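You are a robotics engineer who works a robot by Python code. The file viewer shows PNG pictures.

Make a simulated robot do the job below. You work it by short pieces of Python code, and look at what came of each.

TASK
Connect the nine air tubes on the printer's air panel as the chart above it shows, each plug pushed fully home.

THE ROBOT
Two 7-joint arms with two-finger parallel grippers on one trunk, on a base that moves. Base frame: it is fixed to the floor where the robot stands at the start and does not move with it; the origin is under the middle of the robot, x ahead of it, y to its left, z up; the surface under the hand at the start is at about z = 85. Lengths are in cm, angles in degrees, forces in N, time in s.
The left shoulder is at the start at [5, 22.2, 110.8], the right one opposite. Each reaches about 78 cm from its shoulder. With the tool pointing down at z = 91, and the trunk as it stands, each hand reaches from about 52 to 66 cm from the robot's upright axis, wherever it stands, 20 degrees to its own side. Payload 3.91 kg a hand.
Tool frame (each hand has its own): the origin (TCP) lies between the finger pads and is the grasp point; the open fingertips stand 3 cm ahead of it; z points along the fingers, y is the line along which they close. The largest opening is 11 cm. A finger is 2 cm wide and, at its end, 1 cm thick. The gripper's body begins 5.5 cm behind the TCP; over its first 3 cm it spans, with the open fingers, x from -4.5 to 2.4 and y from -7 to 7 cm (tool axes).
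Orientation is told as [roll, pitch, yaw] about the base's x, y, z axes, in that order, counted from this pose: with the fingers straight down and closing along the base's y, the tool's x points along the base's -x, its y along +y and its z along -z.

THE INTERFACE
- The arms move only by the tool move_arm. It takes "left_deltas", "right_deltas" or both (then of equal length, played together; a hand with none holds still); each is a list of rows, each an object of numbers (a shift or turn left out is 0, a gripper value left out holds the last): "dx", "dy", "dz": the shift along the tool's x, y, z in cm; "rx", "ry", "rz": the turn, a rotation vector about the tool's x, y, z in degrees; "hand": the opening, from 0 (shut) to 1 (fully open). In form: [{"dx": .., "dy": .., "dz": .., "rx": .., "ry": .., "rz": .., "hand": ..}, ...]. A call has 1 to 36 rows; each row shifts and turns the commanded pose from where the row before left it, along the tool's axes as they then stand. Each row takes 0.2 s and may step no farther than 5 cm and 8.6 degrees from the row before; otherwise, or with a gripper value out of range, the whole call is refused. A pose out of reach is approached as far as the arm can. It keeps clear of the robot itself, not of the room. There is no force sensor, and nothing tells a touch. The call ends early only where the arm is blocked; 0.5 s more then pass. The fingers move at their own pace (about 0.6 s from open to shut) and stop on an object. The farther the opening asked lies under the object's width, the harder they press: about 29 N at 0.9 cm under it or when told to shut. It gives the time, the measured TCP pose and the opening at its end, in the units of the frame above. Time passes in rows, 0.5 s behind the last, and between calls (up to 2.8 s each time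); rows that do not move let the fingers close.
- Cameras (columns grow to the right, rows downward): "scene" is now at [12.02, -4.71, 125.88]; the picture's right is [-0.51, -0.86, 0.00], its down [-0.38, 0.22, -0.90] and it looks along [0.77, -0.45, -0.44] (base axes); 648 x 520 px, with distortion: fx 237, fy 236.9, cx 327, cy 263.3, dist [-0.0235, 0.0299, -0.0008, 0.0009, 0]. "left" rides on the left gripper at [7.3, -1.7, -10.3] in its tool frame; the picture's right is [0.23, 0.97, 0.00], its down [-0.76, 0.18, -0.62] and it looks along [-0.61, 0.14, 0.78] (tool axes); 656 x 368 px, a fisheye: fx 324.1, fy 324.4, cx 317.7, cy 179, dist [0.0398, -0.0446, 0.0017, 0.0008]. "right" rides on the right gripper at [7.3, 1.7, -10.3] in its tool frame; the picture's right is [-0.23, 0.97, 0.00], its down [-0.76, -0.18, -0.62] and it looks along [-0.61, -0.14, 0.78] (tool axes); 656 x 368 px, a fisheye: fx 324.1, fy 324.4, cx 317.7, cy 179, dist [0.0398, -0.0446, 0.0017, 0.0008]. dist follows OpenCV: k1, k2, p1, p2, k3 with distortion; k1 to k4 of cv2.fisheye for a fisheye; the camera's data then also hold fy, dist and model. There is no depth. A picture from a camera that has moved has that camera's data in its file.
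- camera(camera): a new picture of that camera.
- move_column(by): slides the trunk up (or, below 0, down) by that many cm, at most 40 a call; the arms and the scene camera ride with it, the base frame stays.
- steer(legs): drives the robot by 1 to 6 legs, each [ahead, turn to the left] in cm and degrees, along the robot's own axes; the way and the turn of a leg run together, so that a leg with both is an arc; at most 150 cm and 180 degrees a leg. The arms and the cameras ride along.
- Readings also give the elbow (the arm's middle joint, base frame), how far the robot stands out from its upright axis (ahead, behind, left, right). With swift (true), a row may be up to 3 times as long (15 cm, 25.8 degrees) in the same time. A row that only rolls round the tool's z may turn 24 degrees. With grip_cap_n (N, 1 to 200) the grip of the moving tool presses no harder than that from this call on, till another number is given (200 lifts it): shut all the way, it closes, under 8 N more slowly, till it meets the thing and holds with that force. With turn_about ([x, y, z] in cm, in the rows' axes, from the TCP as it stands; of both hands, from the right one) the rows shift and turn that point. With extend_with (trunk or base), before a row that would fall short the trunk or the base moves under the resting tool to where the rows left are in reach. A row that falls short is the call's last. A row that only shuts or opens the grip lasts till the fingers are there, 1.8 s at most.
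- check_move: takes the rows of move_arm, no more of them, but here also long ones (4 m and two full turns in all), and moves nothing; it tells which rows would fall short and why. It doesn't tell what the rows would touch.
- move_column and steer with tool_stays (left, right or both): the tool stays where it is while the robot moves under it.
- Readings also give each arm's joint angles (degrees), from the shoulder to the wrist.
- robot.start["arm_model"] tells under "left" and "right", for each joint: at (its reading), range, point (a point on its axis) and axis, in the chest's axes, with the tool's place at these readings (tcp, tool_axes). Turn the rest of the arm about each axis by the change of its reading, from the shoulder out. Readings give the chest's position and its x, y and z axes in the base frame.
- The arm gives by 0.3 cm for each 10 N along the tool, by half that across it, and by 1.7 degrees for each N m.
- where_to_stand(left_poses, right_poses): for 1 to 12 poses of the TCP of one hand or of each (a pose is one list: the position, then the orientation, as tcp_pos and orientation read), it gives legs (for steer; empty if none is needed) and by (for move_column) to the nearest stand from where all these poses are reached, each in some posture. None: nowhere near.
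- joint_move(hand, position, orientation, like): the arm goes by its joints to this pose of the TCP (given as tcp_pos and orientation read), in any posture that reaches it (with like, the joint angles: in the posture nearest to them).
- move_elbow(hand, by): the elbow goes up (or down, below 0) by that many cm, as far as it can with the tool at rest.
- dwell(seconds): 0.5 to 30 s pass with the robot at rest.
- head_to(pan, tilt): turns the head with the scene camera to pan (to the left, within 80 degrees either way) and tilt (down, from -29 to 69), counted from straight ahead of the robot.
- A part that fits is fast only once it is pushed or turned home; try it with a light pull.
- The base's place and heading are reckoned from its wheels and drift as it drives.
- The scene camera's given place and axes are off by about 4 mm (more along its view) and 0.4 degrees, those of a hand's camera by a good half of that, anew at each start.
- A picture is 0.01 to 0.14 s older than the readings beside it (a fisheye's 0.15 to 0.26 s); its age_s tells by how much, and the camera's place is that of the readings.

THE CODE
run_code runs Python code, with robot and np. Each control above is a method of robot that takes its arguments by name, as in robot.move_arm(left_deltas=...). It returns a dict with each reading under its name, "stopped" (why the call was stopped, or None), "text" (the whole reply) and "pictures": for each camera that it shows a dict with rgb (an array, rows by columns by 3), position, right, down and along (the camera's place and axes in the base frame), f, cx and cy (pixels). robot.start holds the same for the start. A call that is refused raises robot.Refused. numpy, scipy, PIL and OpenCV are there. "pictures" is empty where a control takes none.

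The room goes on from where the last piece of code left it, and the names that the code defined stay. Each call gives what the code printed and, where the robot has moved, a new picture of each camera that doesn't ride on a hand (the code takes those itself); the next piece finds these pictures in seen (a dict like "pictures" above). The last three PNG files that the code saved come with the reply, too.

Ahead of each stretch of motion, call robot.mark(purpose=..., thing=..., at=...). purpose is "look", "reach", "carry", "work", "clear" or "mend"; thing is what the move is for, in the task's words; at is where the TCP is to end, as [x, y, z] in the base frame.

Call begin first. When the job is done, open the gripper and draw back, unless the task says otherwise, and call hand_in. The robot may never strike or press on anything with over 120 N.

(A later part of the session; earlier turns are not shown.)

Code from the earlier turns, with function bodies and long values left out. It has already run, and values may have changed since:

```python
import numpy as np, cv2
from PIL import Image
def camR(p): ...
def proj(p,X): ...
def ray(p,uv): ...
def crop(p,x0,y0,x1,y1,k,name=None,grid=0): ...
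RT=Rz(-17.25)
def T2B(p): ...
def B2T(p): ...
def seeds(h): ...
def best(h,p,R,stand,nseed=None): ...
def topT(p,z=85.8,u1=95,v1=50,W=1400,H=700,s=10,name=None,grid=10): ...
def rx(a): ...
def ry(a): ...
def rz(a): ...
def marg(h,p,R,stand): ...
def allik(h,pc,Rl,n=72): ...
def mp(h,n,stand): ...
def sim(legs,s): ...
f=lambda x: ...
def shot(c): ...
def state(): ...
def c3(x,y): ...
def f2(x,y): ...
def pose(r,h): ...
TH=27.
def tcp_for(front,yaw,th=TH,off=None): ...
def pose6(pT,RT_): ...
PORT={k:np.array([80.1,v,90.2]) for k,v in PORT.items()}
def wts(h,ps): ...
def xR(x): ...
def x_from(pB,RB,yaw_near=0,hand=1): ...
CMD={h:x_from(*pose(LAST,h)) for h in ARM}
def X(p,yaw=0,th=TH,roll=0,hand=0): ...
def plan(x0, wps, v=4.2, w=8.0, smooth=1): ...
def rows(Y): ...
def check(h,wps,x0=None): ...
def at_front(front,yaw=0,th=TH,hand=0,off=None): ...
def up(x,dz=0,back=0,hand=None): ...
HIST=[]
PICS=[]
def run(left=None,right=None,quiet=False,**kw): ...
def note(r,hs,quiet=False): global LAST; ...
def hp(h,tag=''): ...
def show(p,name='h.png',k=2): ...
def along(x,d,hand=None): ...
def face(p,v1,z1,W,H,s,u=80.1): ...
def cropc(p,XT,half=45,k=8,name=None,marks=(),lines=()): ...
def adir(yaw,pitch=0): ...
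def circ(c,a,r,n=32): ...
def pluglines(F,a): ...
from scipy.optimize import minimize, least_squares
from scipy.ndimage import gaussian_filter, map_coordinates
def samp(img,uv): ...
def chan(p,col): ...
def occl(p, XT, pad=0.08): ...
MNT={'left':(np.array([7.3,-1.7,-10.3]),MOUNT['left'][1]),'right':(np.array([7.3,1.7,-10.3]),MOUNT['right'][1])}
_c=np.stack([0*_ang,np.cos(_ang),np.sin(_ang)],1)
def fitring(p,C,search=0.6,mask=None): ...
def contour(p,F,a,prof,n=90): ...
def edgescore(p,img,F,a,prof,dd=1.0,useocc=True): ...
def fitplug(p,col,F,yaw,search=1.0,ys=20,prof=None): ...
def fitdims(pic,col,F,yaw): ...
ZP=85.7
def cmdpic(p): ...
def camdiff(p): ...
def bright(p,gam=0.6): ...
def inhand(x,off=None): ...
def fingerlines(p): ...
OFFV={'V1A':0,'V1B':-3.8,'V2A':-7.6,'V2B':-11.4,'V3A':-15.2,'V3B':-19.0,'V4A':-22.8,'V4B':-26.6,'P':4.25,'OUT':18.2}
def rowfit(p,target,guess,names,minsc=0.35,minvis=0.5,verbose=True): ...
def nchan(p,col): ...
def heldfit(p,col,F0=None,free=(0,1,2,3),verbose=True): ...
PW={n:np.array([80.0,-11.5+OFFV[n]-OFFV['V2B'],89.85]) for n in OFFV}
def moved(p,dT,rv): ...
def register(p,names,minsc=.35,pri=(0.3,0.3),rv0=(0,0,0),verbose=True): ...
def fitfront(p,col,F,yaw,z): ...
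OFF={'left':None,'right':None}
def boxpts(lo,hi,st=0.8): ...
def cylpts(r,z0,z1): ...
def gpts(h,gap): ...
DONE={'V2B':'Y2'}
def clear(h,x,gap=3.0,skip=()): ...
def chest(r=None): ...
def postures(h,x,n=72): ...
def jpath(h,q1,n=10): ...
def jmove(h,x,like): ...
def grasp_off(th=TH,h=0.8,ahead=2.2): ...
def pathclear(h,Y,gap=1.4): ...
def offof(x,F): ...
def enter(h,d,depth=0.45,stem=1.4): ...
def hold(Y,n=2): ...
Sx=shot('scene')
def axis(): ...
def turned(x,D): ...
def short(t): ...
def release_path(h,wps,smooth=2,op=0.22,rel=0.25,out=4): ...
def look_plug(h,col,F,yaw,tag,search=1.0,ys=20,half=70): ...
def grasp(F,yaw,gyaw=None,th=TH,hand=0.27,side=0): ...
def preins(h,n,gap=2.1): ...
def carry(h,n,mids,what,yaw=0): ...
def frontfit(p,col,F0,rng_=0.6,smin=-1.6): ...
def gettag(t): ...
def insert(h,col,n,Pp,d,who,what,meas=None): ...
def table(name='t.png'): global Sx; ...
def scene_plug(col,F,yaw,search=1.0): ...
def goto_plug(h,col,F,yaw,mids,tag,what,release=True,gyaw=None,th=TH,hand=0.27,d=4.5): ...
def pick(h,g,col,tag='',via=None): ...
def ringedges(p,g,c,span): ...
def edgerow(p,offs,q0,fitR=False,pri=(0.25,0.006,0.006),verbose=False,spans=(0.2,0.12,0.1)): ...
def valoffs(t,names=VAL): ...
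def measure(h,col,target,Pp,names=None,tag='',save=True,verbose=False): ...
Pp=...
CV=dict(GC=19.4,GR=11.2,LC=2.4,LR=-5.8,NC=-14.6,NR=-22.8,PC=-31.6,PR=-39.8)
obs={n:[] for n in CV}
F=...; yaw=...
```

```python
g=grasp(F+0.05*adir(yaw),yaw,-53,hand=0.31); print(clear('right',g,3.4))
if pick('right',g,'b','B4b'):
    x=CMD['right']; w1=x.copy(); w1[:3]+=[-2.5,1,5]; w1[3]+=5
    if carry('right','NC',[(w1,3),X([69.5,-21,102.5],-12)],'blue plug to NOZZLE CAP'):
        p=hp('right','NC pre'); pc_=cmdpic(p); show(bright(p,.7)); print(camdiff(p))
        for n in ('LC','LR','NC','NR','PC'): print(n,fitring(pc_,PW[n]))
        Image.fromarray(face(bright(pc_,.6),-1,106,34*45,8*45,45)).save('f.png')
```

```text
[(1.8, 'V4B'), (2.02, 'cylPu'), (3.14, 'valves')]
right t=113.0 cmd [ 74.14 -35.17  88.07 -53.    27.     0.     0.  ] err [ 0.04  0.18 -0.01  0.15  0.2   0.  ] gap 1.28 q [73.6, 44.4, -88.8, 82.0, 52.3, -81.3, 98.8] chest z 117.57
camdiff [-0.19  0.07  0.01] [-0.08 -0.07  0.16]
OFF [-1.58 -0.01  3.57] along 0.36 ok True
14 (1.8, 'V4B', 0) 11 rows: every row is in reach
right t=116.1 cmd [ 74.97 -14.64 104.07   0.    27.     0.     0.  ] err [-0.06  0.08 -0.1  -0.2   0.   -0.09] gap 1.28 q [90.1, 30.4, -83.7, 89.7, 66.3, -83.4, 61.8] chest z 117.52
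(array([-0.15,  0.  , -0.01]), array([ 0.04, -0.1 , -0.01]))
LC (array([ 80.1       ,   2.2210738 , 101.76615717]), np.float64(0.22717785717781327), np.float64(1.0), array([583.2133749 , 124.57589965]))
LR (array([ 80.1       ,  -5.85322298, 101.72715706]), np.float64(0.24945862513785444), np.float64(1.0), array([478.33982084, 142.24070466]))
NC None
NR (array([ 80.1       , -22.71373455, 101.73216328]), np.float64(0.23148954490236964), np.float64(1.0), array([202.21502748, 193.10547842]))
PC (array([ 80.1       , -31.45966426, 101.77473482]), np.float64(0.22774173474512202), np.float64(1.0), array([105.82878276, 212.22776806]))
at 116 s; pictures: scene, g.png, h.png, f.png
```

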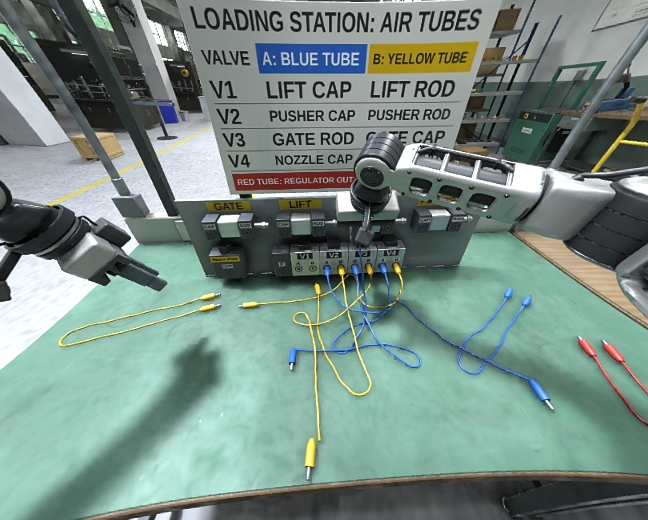

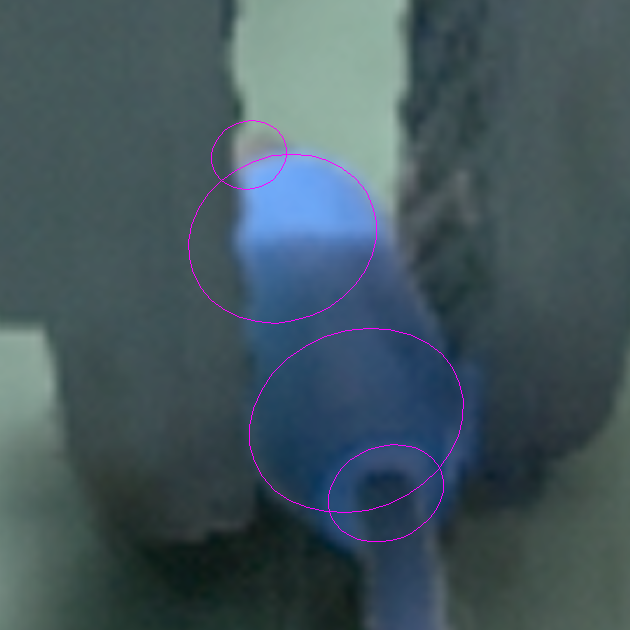

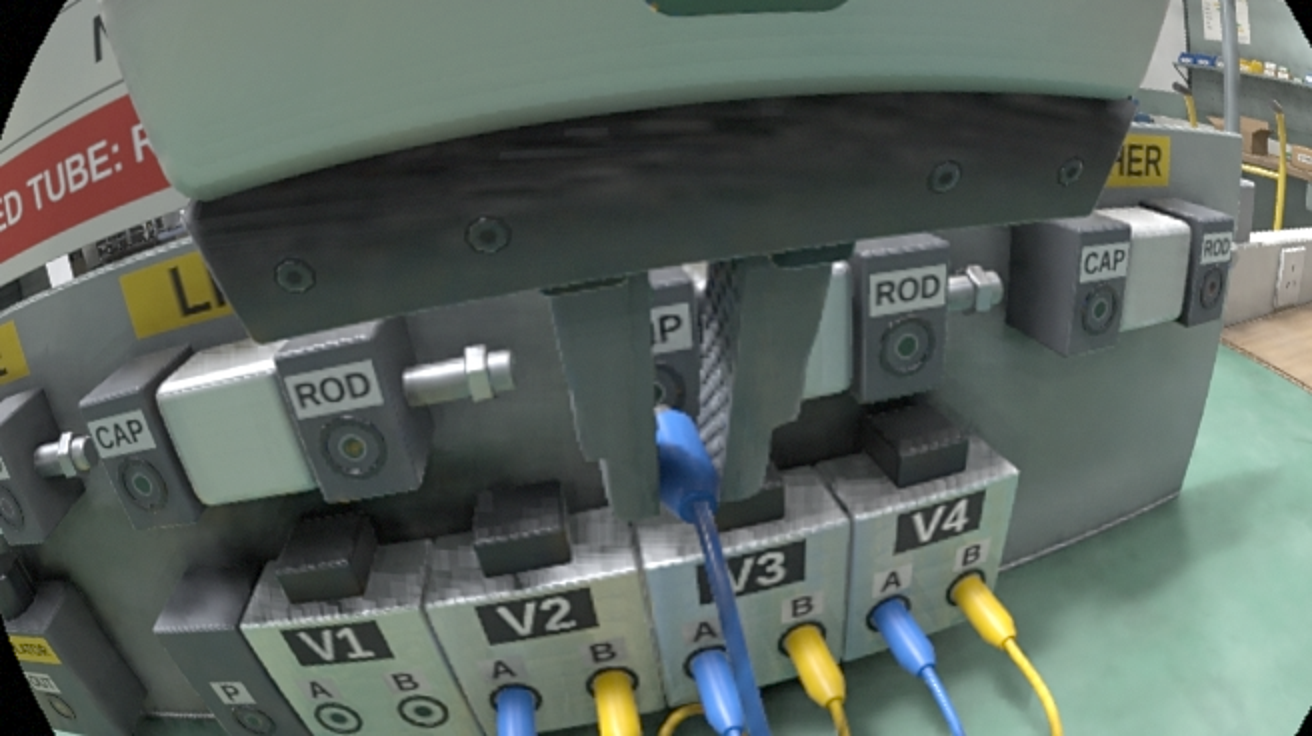

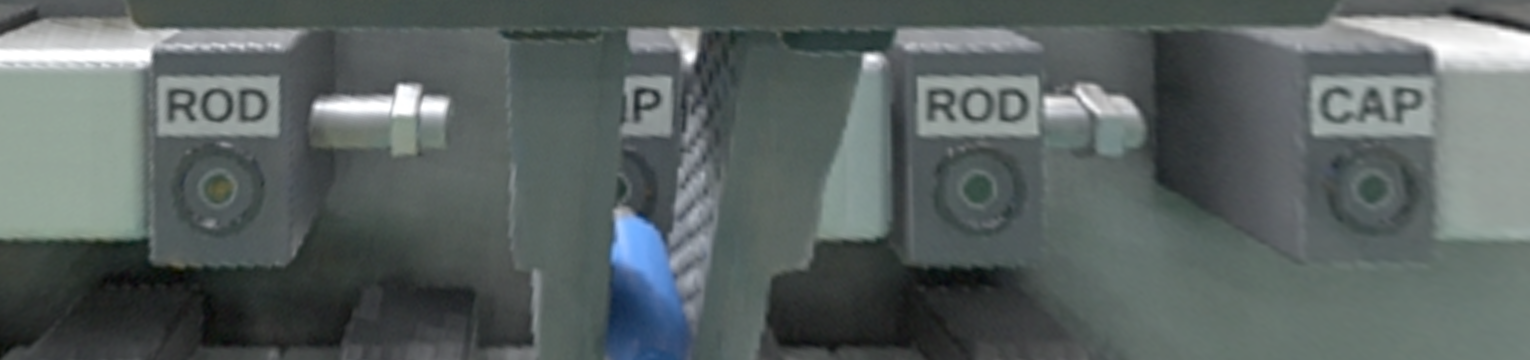

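```python
def symring(p,c):
    g=gaussian_filter(chan(p,'g'),0.6); rs=np.arange(0.1,1.16,0.05); c=np.array(c,float)
    def f(d):
        V=samp(g,proj(p,T2B((c+[0,d[0],d[1]]+_c[:,None]*rs[None,:,None]).reshape(-1,3)))).reshape(48,-1)
        V=V/V.mean(); m=np.median(V,0); return np.sqrt((V-m)**2+0.03**2).mean()
    r=minimize(f,[0,0],method='Nelder-Mead',options=dict(xatol=2e-3,fatol=1e-6,initial_simplex=[[0,0],[.05,0],[0,.05]])); return c+[0,*r.x]
def labelfit(p,c):
    # white label above a cylinder port: returns its edges (left v, right v, top z, bottom z) on the plane of c
    g=gaussian_filter(chan(p,'g'),0.5); c=np.array(c,float); out=[]
    def edge(A,Bs,dr,sgn):
        t=np.arange(-.3,.301,.01); V=np.mean([samp(g,proj(p,T2B(c+A+b+np.outer(t,dr)))) for b in Bs],0); G=sgn*(V[12:]-V[:-12]); k=G.argmax(); return t[6:-6][k]
    V_=np.array([0,1.,0]); Z_=np.array([0,0,1.])
    zs=[Z_*z for z in np.linspace(1.3,2.4,12)]; vs=[V_*v for v in np.linspace(-1.1,1.1,20)]
    return c[1]+1.35+edge(V_*1.35,zs,V_,-1),c[1]-1.35+edge(-V_*1.35,zs,V_,1),c[2]+2.5+edge(Z_*2.5,vs,Z_,-1),c[2]+1.15+edge(Z_*1.15,vs,Z_,1)
q=edgerow(pc_,valoffs('V3A'),PW['V3A']+[.1,0,.1],verbose=True,spans=(.25,.2,.12,.1)); print(q)
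for n in ('LC','LR','NR','PC','PR'):
    c=np.array([q[0]-q[3]*(PW[n][1]-q[1]),PW[n][1],101.7]); o=fitring(pc_,c); s=symring(pc_,o[0]); l=np.array(labelfit(pc_,s))
    print(n,o[0].round(3),s.round(3),l.round(2),'label centre',l[:2].mean().round(3),l[2:].mean().round(3))
```

```text
{'V1A': 44, 'V1B': 60, 'V2A': 32, 'V2B': 24, 'V3A': 25, 'V3B': 28, 'V4A': 24, 'V4B': 37} rms 0.29 yaw -0.02 slope -0.01 R 1.041
[ 80.17165097 -15.40717943  89.94452505  -0.00041184  -0.0001298    1.04128275]
LC [ 80.179   2.294 101.73 ] [ 80.179   2.351 101.778] [  3.72   1.01 104.28 102.97] label centre 2.366 103.623
LR [ 80.176  -5.822 101.685] [ 80.176  -5.806 101.761] [ -4.46  -7.16 104.28 102.97] label centre -5.806 103.626
NR [ 80.169 -22.754 101.702] [ 80.169 -22.763 101.764] [-21.43 -24.1  104.28 102.96] label centre -22.768 103.624
PC [ 80.165 -31.533 101.738] [ 80.165 -31.563 101.757] [-30.2  -32.88 104.28 102.97] label centre -31.543 103.622
PR [ 80.162 -39.712 101.748] [ 80.162 -39.759 101.78 ] [-38.38 -41.35 104.29 102.97] label centre -39.864 103.63
at 116 s; pictures: none, as the robot has not moved
```

```python
CO=dict(GC=34,GR=25.81,LC=17,LR=8.81,NC=0,NR=-8.19,PC=-17,PR=-25.19)
LW,LT,LB=1.348,2.52,1.205
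def edgefit(p,E,q0,verbose=False,spans=(0.45,0.25,0.15,0.12),pri=(0.25,0.006,0.006)):
    # E: offsets (n,3) of edge points from the target port, outward normals (n,3) (bright inside), names
    off,nrm,nm=E; g=gaussian_filter(chan(p,'g'),0.5); a=p['rgb'].astype(float); q=np.r_[q0,0,0]; u0=q[0]; O=B2T(p['position'])
    pos=lambda q:q[:3]+np.stack([off[:,0]-q[3]*off[:,1],off[:,1]-q[4]*off[:,2],off[:,2]+q[4]*off[:,1]],1)
    for span in spans:
        X_=pos(q); t=np.arange(-span-.06,span+.061,.01); ok=np.ones(len(X_),bool)
        for s in (-span,0,span):
            uv=proj(p,T2B(X_+nrm*s)); R_,G_,B_=[samp(a[...,i],uv) for i in range(3)]; sm=R_+G_+B_+30
            ok&=~occl(p,X_+nrm*s,.1)&~(((R_-B_)/sm>0.17)|((B_-R_)/sm>0.2)|((R_-G_)/sm>0.12))&(uv[:,0]>2)&(uv[:,0]<653)&(uv[:,1]>2)&(uv[:,1]<365)&(np.hypot(uv[:,0]-318,uv[:,1]-179)<330)
        V=samp(g,proj(p,T2B((X_[:,None]+nrm[:,None]*t[None,:,None]).reshape(-1,3)))).reshape(len(X_),-1)
        G=V[:,:-12]-V[:,12:]; Gs=G*np.clip(1+0.15*t[6:-6]/span,0,2); k=Gs.argmax(1) if span>0.3 else G.argmax(1); w=G.max(1)/(V.mean(1)+10); ok&=(k>0)&(k<G.shape[1]-1)&(w>0.12)
        ry_=ray(p,proj(p,T2B(X_+nrm*t[6:-6][k][:,None])))@RT; w=np.clip(w/.4,0,1)*ok*15/np.linalg.norm(X_-O,axis=1)
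        def res(q):
            X_=pos(q); Y_=O+ry_*((X_[:,:1]-O[0])/ry_[:,:1]); return np.r_[((Y_-X_)*nrm).sum(1)*w/0.02,(q[0]-u0)/pri[0],q[3]/pri[1],q[4]/pri[2]]
        r=least_squares(res,q,loss='soft_l1' if span>0.2 else 'cauchy'); q=r.x
    if verbose: print({n:int((ok&(nm==n)).sum()) for n in dict.fromkeys(nm)},'med %.2f'%np.median(np.abs(r.fun[:-3][ok])),'yaw %.2f slope %.2f'%tuple(np.degrees(q[3:5])))
    return q
def cylE(target):
    off=[];nr=[];nm=[]
    for n in CO:
        v=CO[n]-CO[target]
        for s in np.linspace(-1.15,1.15,10): off+=[[0,v+s,LT],[0,v+s,LB]]; nr+=[[0,0,1],[0,0,-1]]; nm+=[n,n]
        for z in np.linspace(LB+.15,LT-.15,8): off+=[[0,v+LW,z],[0,v-LW,z]]; nr+=[[0,1,0],[0,-1,0]]; nm+=[n,n]
    return np.array(off,float),np.array(nr,float),np.array(nm)
def measure_c(h,col,target,Pp,tag='',save=True,verbose=False):
    p=hp(h,target+' '+tag); pc_=cmdpic(p); Pp=np.array(Pp,float); ds=[]
    for n in CO:
        if n not in DONE and n!=target and abs(CO[n]-CO[target])<18:
            c=Pp+[0,CO[n]-CO[target],0]; o=fitring(pc_,c)
            if o is not None and o[1]>0.15 and o[2]>0.7: ds.append(o[0]-c)
    if ds: Pp=Pp+np.median(ds,0)
    Pp=edgefit(pc_,cylE(target),Pp,verbose)[:3]
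    F,res,k=frontfit(pc_,col,inhand(p['cmd'],OFF[h])); F=F-[0.06,0,0]
    print(tag,'camdiff',*camdiff(p),'port',Pp.round(2),'port-plug',(Pp-F).round(3),'off',offof(p['cmd'],F).round(2),'res %.2f'%res)
    lab=Pp+np.array([[0,LW,LB],[0,LW,LT],[0,-LW,LT],[0,-LW,LB],[0,LW,LB]])
    if save: cropc(bright(pc_,.5),F+[0,0,.8],name='c.png',half=55,k=6,lines=pluglines(F,adir(0))[:1]+pluglines(F,adir(0))[2:]+[circ(Pp,adir(0),1.04),lab])
    return p,Pp,F
for n in CO: PW[n]=np.array([80.15,-14.6+CO[n],101.74]); PORT[n]=PW[n].copy()
p,Pp,F=measure_c('right','b','NC',PW['NC'],tag='pre2',verbose=True)
pc_=cmdpic(p); heldfit(pc_,'b',F0=F+[.06,0,0]); cropc(bright(pc_,.6),F-[1,0,0],name='c2.png',half=40,k=10,lines=pluglines(F,adir(0)))
```

```text
{np.str_('GC'): 0, np.str_('GR'): 0, np.str_('LC'): 36, np.str_('LR'): 36, np.str_('NC'): 12, np.str_('NR'): 25, np.str_('PC'): 36, np.str_('PR'): 31} med 0.36 yaw 0.03 slope 0.01
pre2 camdiff [-0.14 -0.01 -0.01] [ 0.04 -0.09 -0.03] port [ 80.23 -14.57 101.75] port-plug [2.263 0.086 0.153] off [-1.55 -0.02  3.56] res 0.05
held: along -0.08 side 0.01 yaw 1.1 pitch 2.8 score 5.44 n 22
at 117 s; pictures: c.png, c2.png
```

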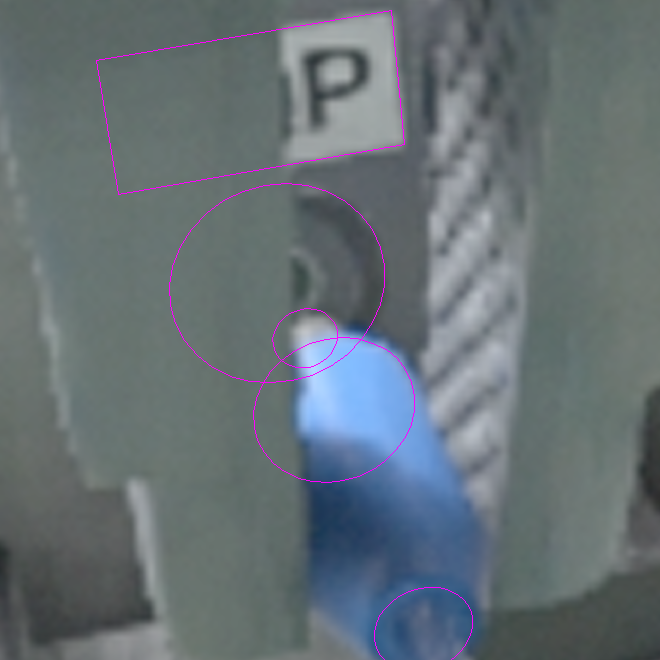

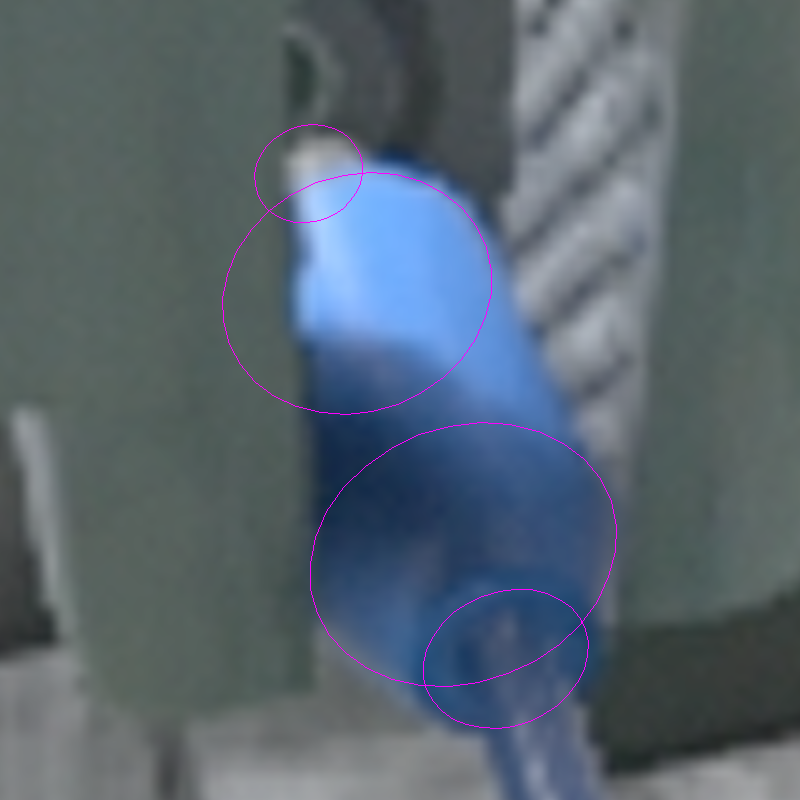

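```python
def insert(h,col,n,Pp,d,who,what,meas=None,dth=0,dyaw=0):
    meas=meas or (measure_c if n in CO else measure)
    robot.mark(purpose='work',thing=what,at=list(T2B(CMD[h][:3]+d)))
    x0=CMD[h].copy(); x1=x0.copy(); x1[4]+=dth; x1[3]+=dyaw; x1[:3]+=(xR(x0)-xR(x1))@OFF[h]
    x2=x1.copy(); x1[:3]+=[max(0,d[0]-1.4-0.4),d[1],d[2]]; x2[:3]+=[d[0]-1.4+0.6,d[1],d[2]]
    Y=plan(x0,[(x1,0.35),(x2,0.4)],smooth=0)
    r=run(**{h:hold(Y,2)})
    p,Pq,F=meas(h,col,n,Pp+[.2,0,0],tag='enter'); gap=(Pq-F)[0]
    if gap>1.17: print('NOT ENTERED'); return False,Pq,F
    return home(h,col,n,Pp,gap,who,meas)
def home(h,col,n,Pp,gap,who,meas):
    x=CMD[h].copy(); x[0]+=gap+0.3
    r=run(**{h:hold(plan(CMD[h],[(x,0.5)],smooth=0),1)}); push=HIST[-1][2][0]-x[0]
    x=CMD[h].copy(); x[0]-=0.85
    r=run(**{h:hold(plan(CMD[h],[(x,0.9)],smooth=0),2)}); pull=HIST[-1][2][0]-x[0]
    p,Pq,F=meas(h,col,n,Pp-[.3,0,0],tag='pull'); ok=abs((Pq-F)[0])<0.22 and Pq[0]<Pp[0]-0.15
    print('push err %.2f pull err %.2f'%(push,pull),'HOME' if ok else 'CHECK')
    if ok: DONE[n]=who
    return ok,Pq,F
ok,Pq,F=insert('right','b','NC',Pp,np.array([2.28,0.08,0.13]),'B4','push blue plug into NOZZLE CAP',dth=2); table()
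```

```text
right t=118.4 cmd [ 76.37 -14.56 104.09   0.    29.     0.     0.  ] err [-0.1   0.06  0.09 -0.09 -0.2  -0.26] gap 1.28 q [89.9, 29.2, -83.8, 86.9, 64.6, -82.0, 60.6] chest z 117.52
enter camdiff [ 0.08 -0.01  0.09] [-0.22  0.36 -0.13] port [ 80.28 -14.61 101.77] port-plug [ 0.863 -0.016  0.035] off [-1.52 -0.03  3.54] res 0.07
right t=119.4 cmd [ 77.53 -14.56 104.09   0.    29.     0.     0.  ] err [-0.41  0.08 -0.03  0.1  -0.4  -0.09] gap 1.28 q [89.7, 28.2, -83.5, 84.1, 64.8, -81.2, 58.8] chest z 117.66
right t=120.1 cmd [ 76.68 -14.56 104.09   0.    29.     0.     0.  ] err [ 0.31 -0.   -0.08 -0.1   0.5   0.09] gap 1.27 q [89.5, 29.0, -83.5, 85.9, 63.7, -80.9, 60.0] chest z 117.52
pull camdiff [ 0.59 -0.08 -0.17] [ 0.31 -0.57 -0.09] port [ 79.72 -14.59 101.78] port-plug [-0.012 -0.002  0.053] off [-1.52 -0.03  3.54] res 0.01
push err -0.41 pull err 0.31 HOME
at 120 s; pictures: scene, c.png, t.png
```

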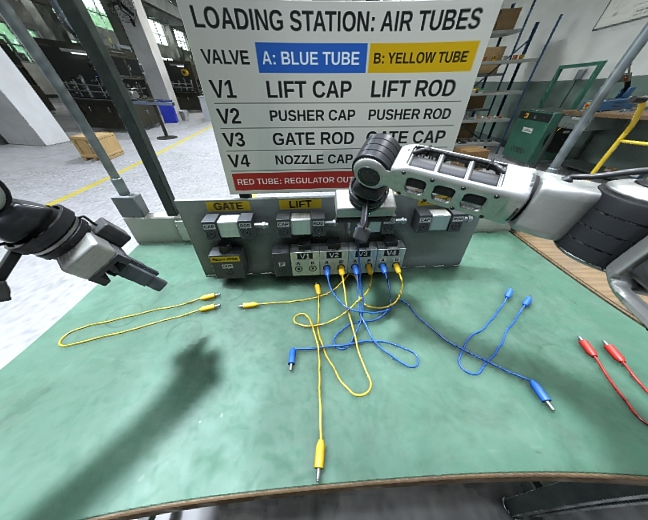

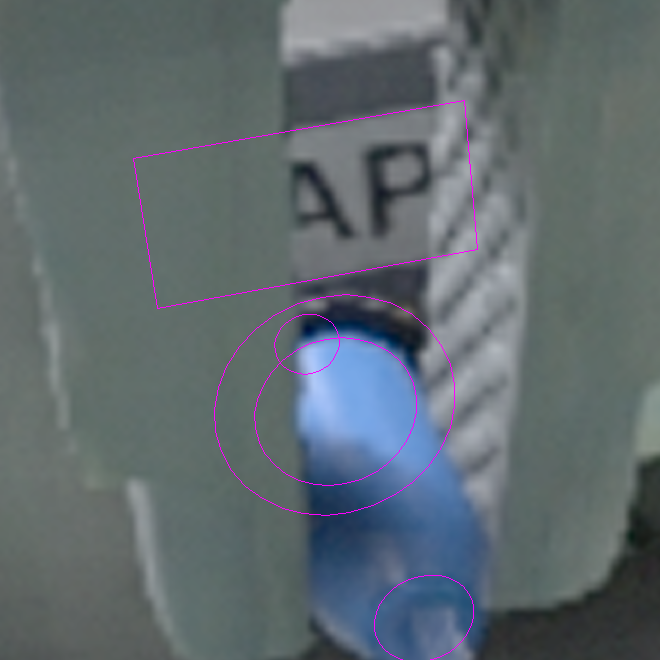

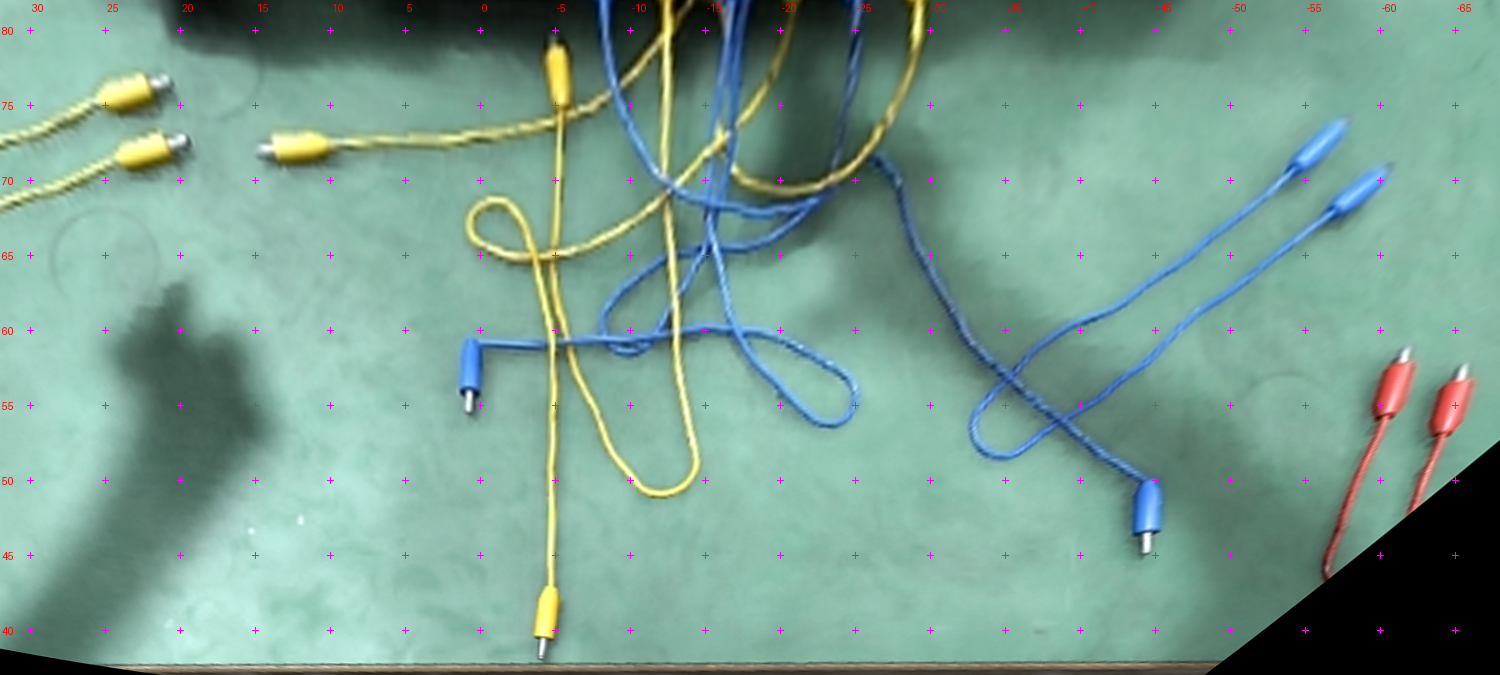

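```python
F,yaw=scene_plug('y',[77.3,-4.3],5)
F,yaw=goto_plug('right','y',F,yaw,[X([69,-8,107],2,TH,0,.24),X([68.5,-4.4,100],4,TH,0,.24)],'Y2b',"free end of V2 B's yellow tube",hand=0.24)
```

```text
scene [78.13 -5.03 85.85] 8.1 7.3
14 (0.36, 'V2A', 9) 10 rows: every row is in reach
Traceback (most recent call last):
  File "code65", line 3, in <module>
    F,yaw=goto_plug('right','y',F,yaw,[X([69,-8,107],2,TH,0,.24),X([68.5,-4.4,100],4,TH,0,.24)],'Y2b',"free end of V2 B's yellow tube",hand=0.24)
    ^^^^^
TypeError: cannot unpack non-iterable NoneType object
at 120 s; pictures: scene
```

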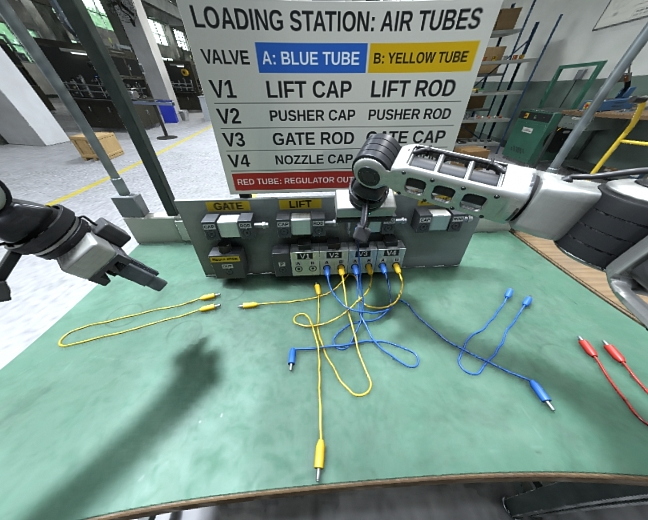

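```python
q=cmdpic(gettag('V2A pre')); F,yaw,s=fitplug(q,'y',[77.5,-4.8,ZP],8); print(F,yaw,s)
g=grasp(F,yaw,hand=0.21); print(clear('right',g,2.3))
F,yaw=goto_plug('right','y',F,yaw,[X([69,-8,107],2,TH,0,.22),X([68.5,-4.9,100],5,TH,0,.21)],'Y2b',"free end of V2 B's yellow tube",hand=0.21)
```

```text
[77.57652455 -4.98136728 85.7       ] 7.853875759192774 6.577815335995792
[(0.88, 'V2A'), (2.72, 'V2B'), (2.98, 'valves')]
14 (0.88, 'V2A', 9) 10 rows: every row is in reach
right t=123.5 cmd [72.91 -5.63 92.08  7.85 27.    0.    0.21] err [-0.02 -0.04  0.   -0.16  0.    0.09] gap 2.34 q [78.9, 18.5, -90.7, 85.0, 55.2, -72.8, 66.6] chest z 117.42
plug [77.86 -4.87 85.7 ] 8.1 6.67 camdiff (array([-0.08, -0.24,  0.07]), array([ 0.15,  0.09, -0.09]))
at 124 s; pictures: scene, h.png, c.png
```

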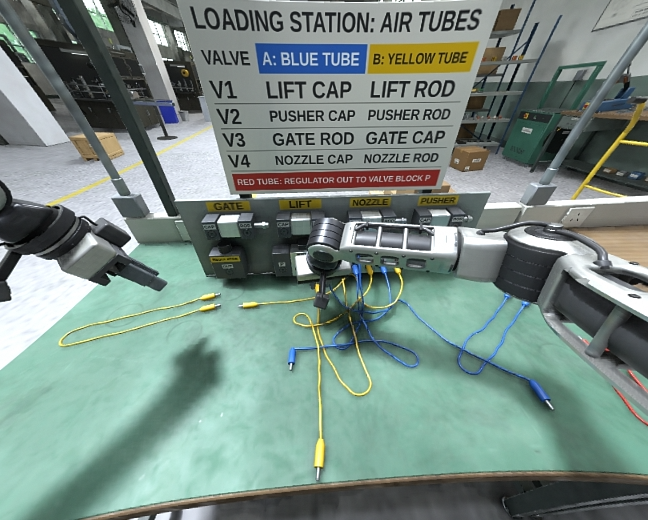

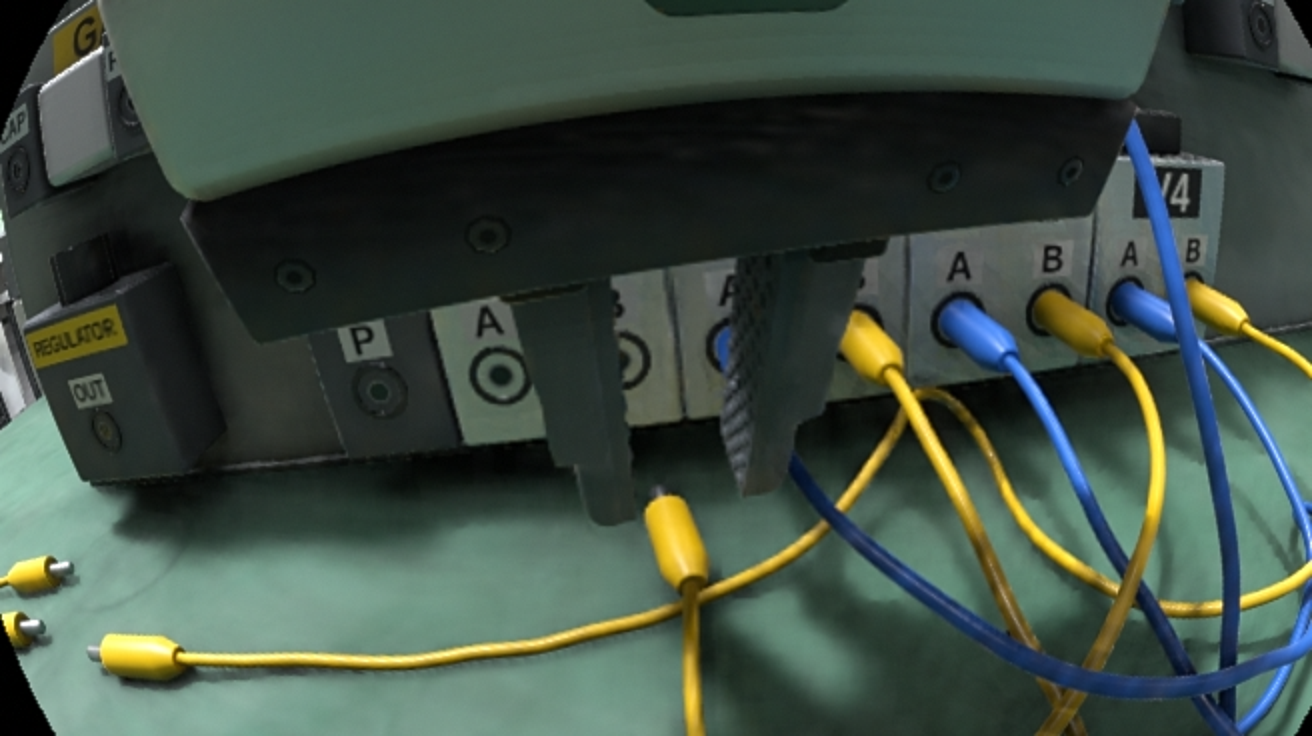

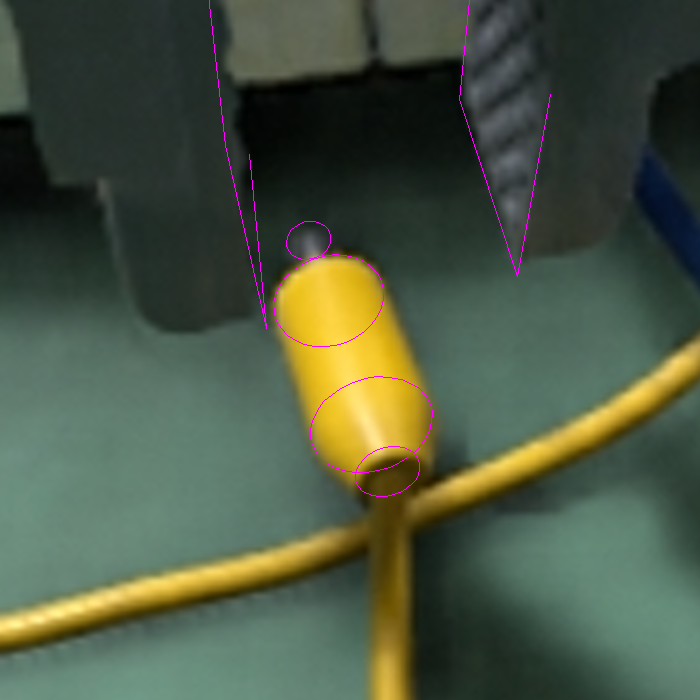

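```python
g=grasp(F-0.1*adir(yaw),yaw,hand=0.21,side=0.1); print(clear('right',g,2.3))
if pick('right',g,'y','Y2b'):
    x=CMD['right']; w1=along(x,-4.5); w1[0]-=0.5
    if carry('right','PR',[(w1,2.5),X([63,-6,100],0),X([60,-17,104],-15),X([68,-36,105],-10)],'yellow plug to PUSHER ROD'):
        p,Pp,F=measure_c('right','y','PR',PW['PR'],tag='pre',verbose=True); table()
```

```text
[(0.75, 'V2A'), (2.78, 'V2B'), (2.83, 'valves')]
right t=124.9 cmd [75.1  -5.16 88.07  8.05 27.    0.    0.  ] err [ 0.18 -0.05  0.02  0.1  -0.1   0.  ] gap 1.24 q [75.1, 14.5, -91.6, 74.5, 53.5, -67.0, 62.2] chest z 117.42
camdiff [ 0.13 -0.22  0.15] [0.13 0.08 0.11]
OFF [-1.27  0.01  3.42] along 0.01 ok True
20 (0.8, 'V2A', 0) 17 rows: every row is in reach
right t=129.2 cmd [ 75.36 -39.8  104.21   0.    27.     0.     0.  ] err [ 0.02  0.21 -0.1   0.15  0.3   0.  ] gap 1.24 q [85.6, 61.9, -77.6, 87.9, 74.8, -74.3, 28.7] chest z 117.69
{np.str_('GC'): 0, np.str_('GR'): 0, np.str_('LC'): 0, np.str_('LR'): 0, np.str_('NC'): 0, np.str_('NR'): 36, np.str_('PC'): 36, np.str_('PR'): 5} med 0.37 yaw -0.47 slope -0.19
pre camdiff [-0.15 -0.01 -0.17] [ 0.12 -0.11  0.17] port [ 80.09 -39.94 101.88] port-plug [ 2.079 -0.153  0.14 ] off [-1.24  0.01  3.4 ] res 0.09
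at 130 s; pictures: scene, g.png, c.png, t.png
```

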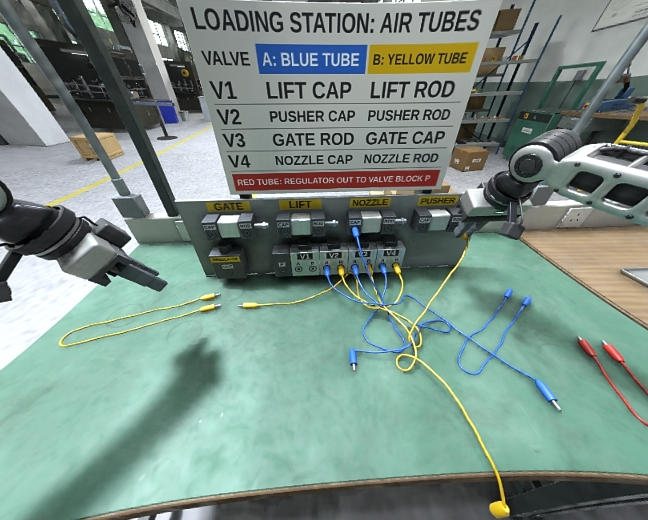

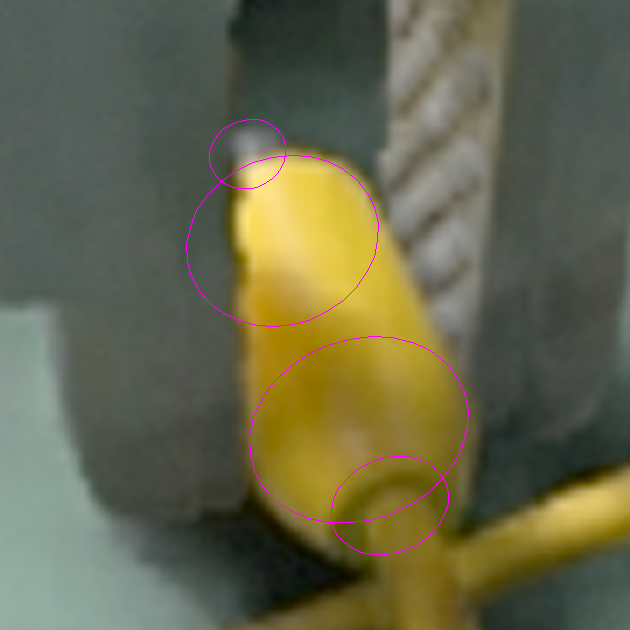

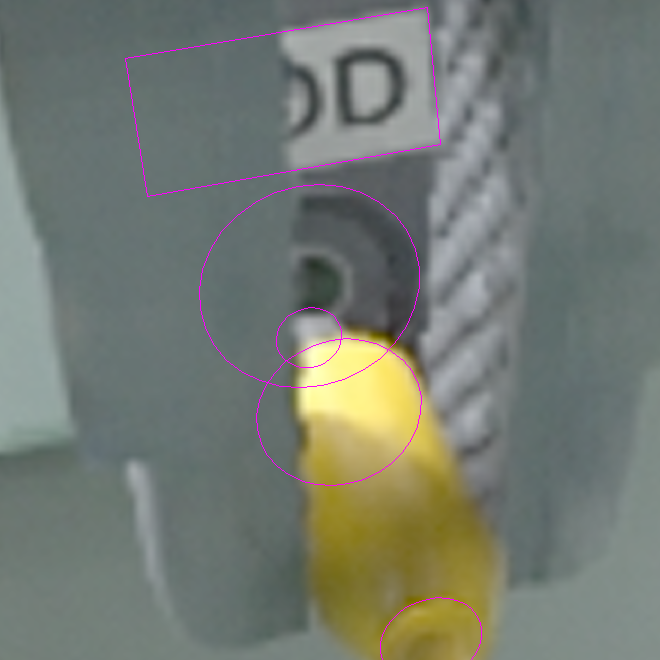

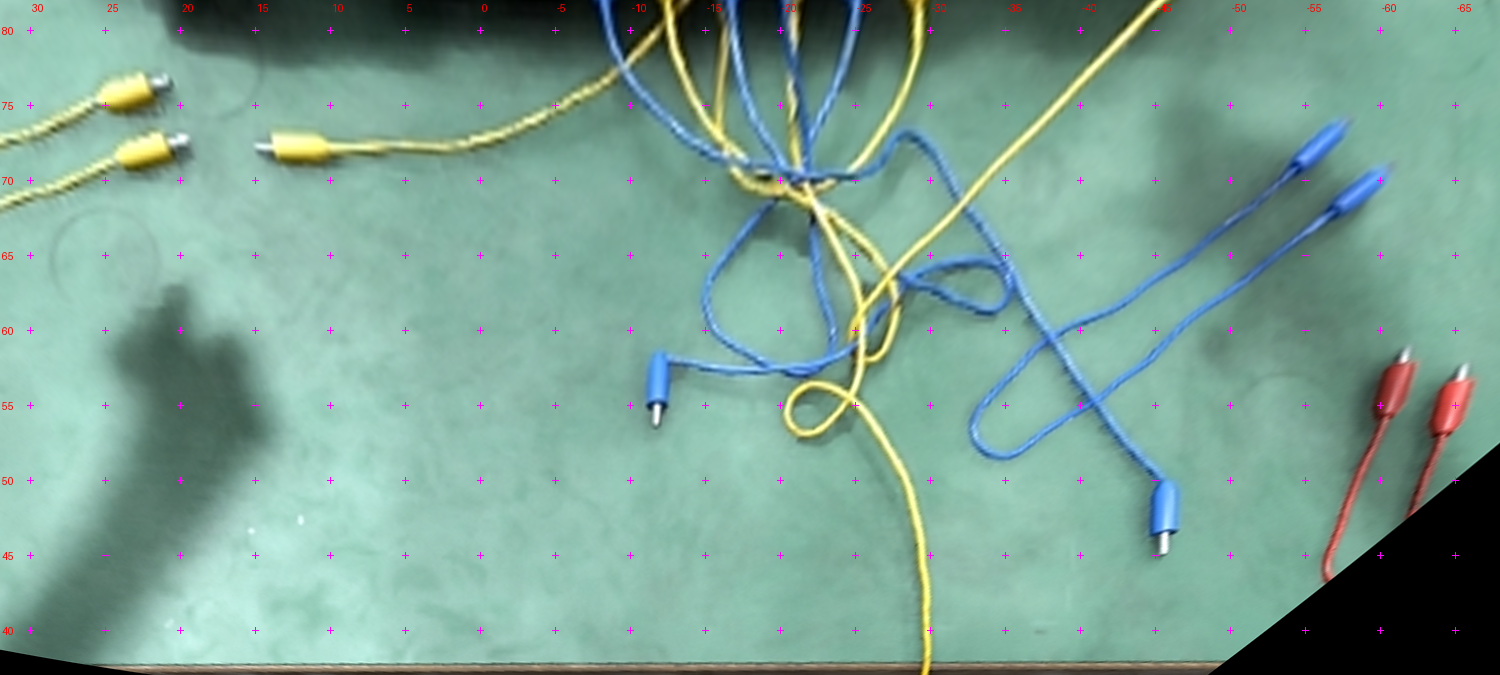

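```python
ok,Pq,F=insert('right','y','PR',Pp,(Pp-F)+[0,0.01,0.02],'Y2','push yellow plug into PUSHER ROD'); table()
crop(Sx,300,220,580,520,5,'c2.png')
```

```text
right t=131.6 cmd [ 76.64 -39.94 104.37   0.    27.     0.     0.  ] err [-0.02  0.17 -0.13  0.3  -0.2   0.09] gap 1.24 q [85.9, 59.5, -77.3, 83.5, 75.3, -74.6, 26.3] chest z 117.69
enter camdiff [ 0.03 -0.09  0.03] [0.15 0.12 0.41] port [ 80.25 -39.91 101.87] port-plug [ 0.992  0.037 -0.029] off [-1.21 -0.01  3.39] res 0.03
right t=132.5 cmd [ 77.93 -39.94 104.37   0.    27.     0.     0.  ] err [-0.28  0.15 -0.2   0.34 -0.7   0.18] gap 1.24 q [86.1, 57.2, -77.2, 79.6, 75.6, -75.0, 24.5] chest z 117.75
right t=133.3 cmd [ 77.08 -39.94 104.37   0.    27.     0.     0.  ] err [ 0.51  0.14 -0.13  0.2   0.5   0.09] gap 1.24 q [85.7, 58.5, -77.0, 82.0, 74.6, -73.8, 25.9] chest z 117.66
pull camdiff [ 0.32 -0.09 -0.21] [ 0.11 -0.58  0.2 ] port [ 79.72 -39.91 101.9 ] port-plug [0.005 0.032 0.001] off [-1.22 -0.01  3.39] res 0.10
push err -0.28 pull err 0.51 HOME
at 133 s; pictures: scene, c.png, t.png, c2.png
```

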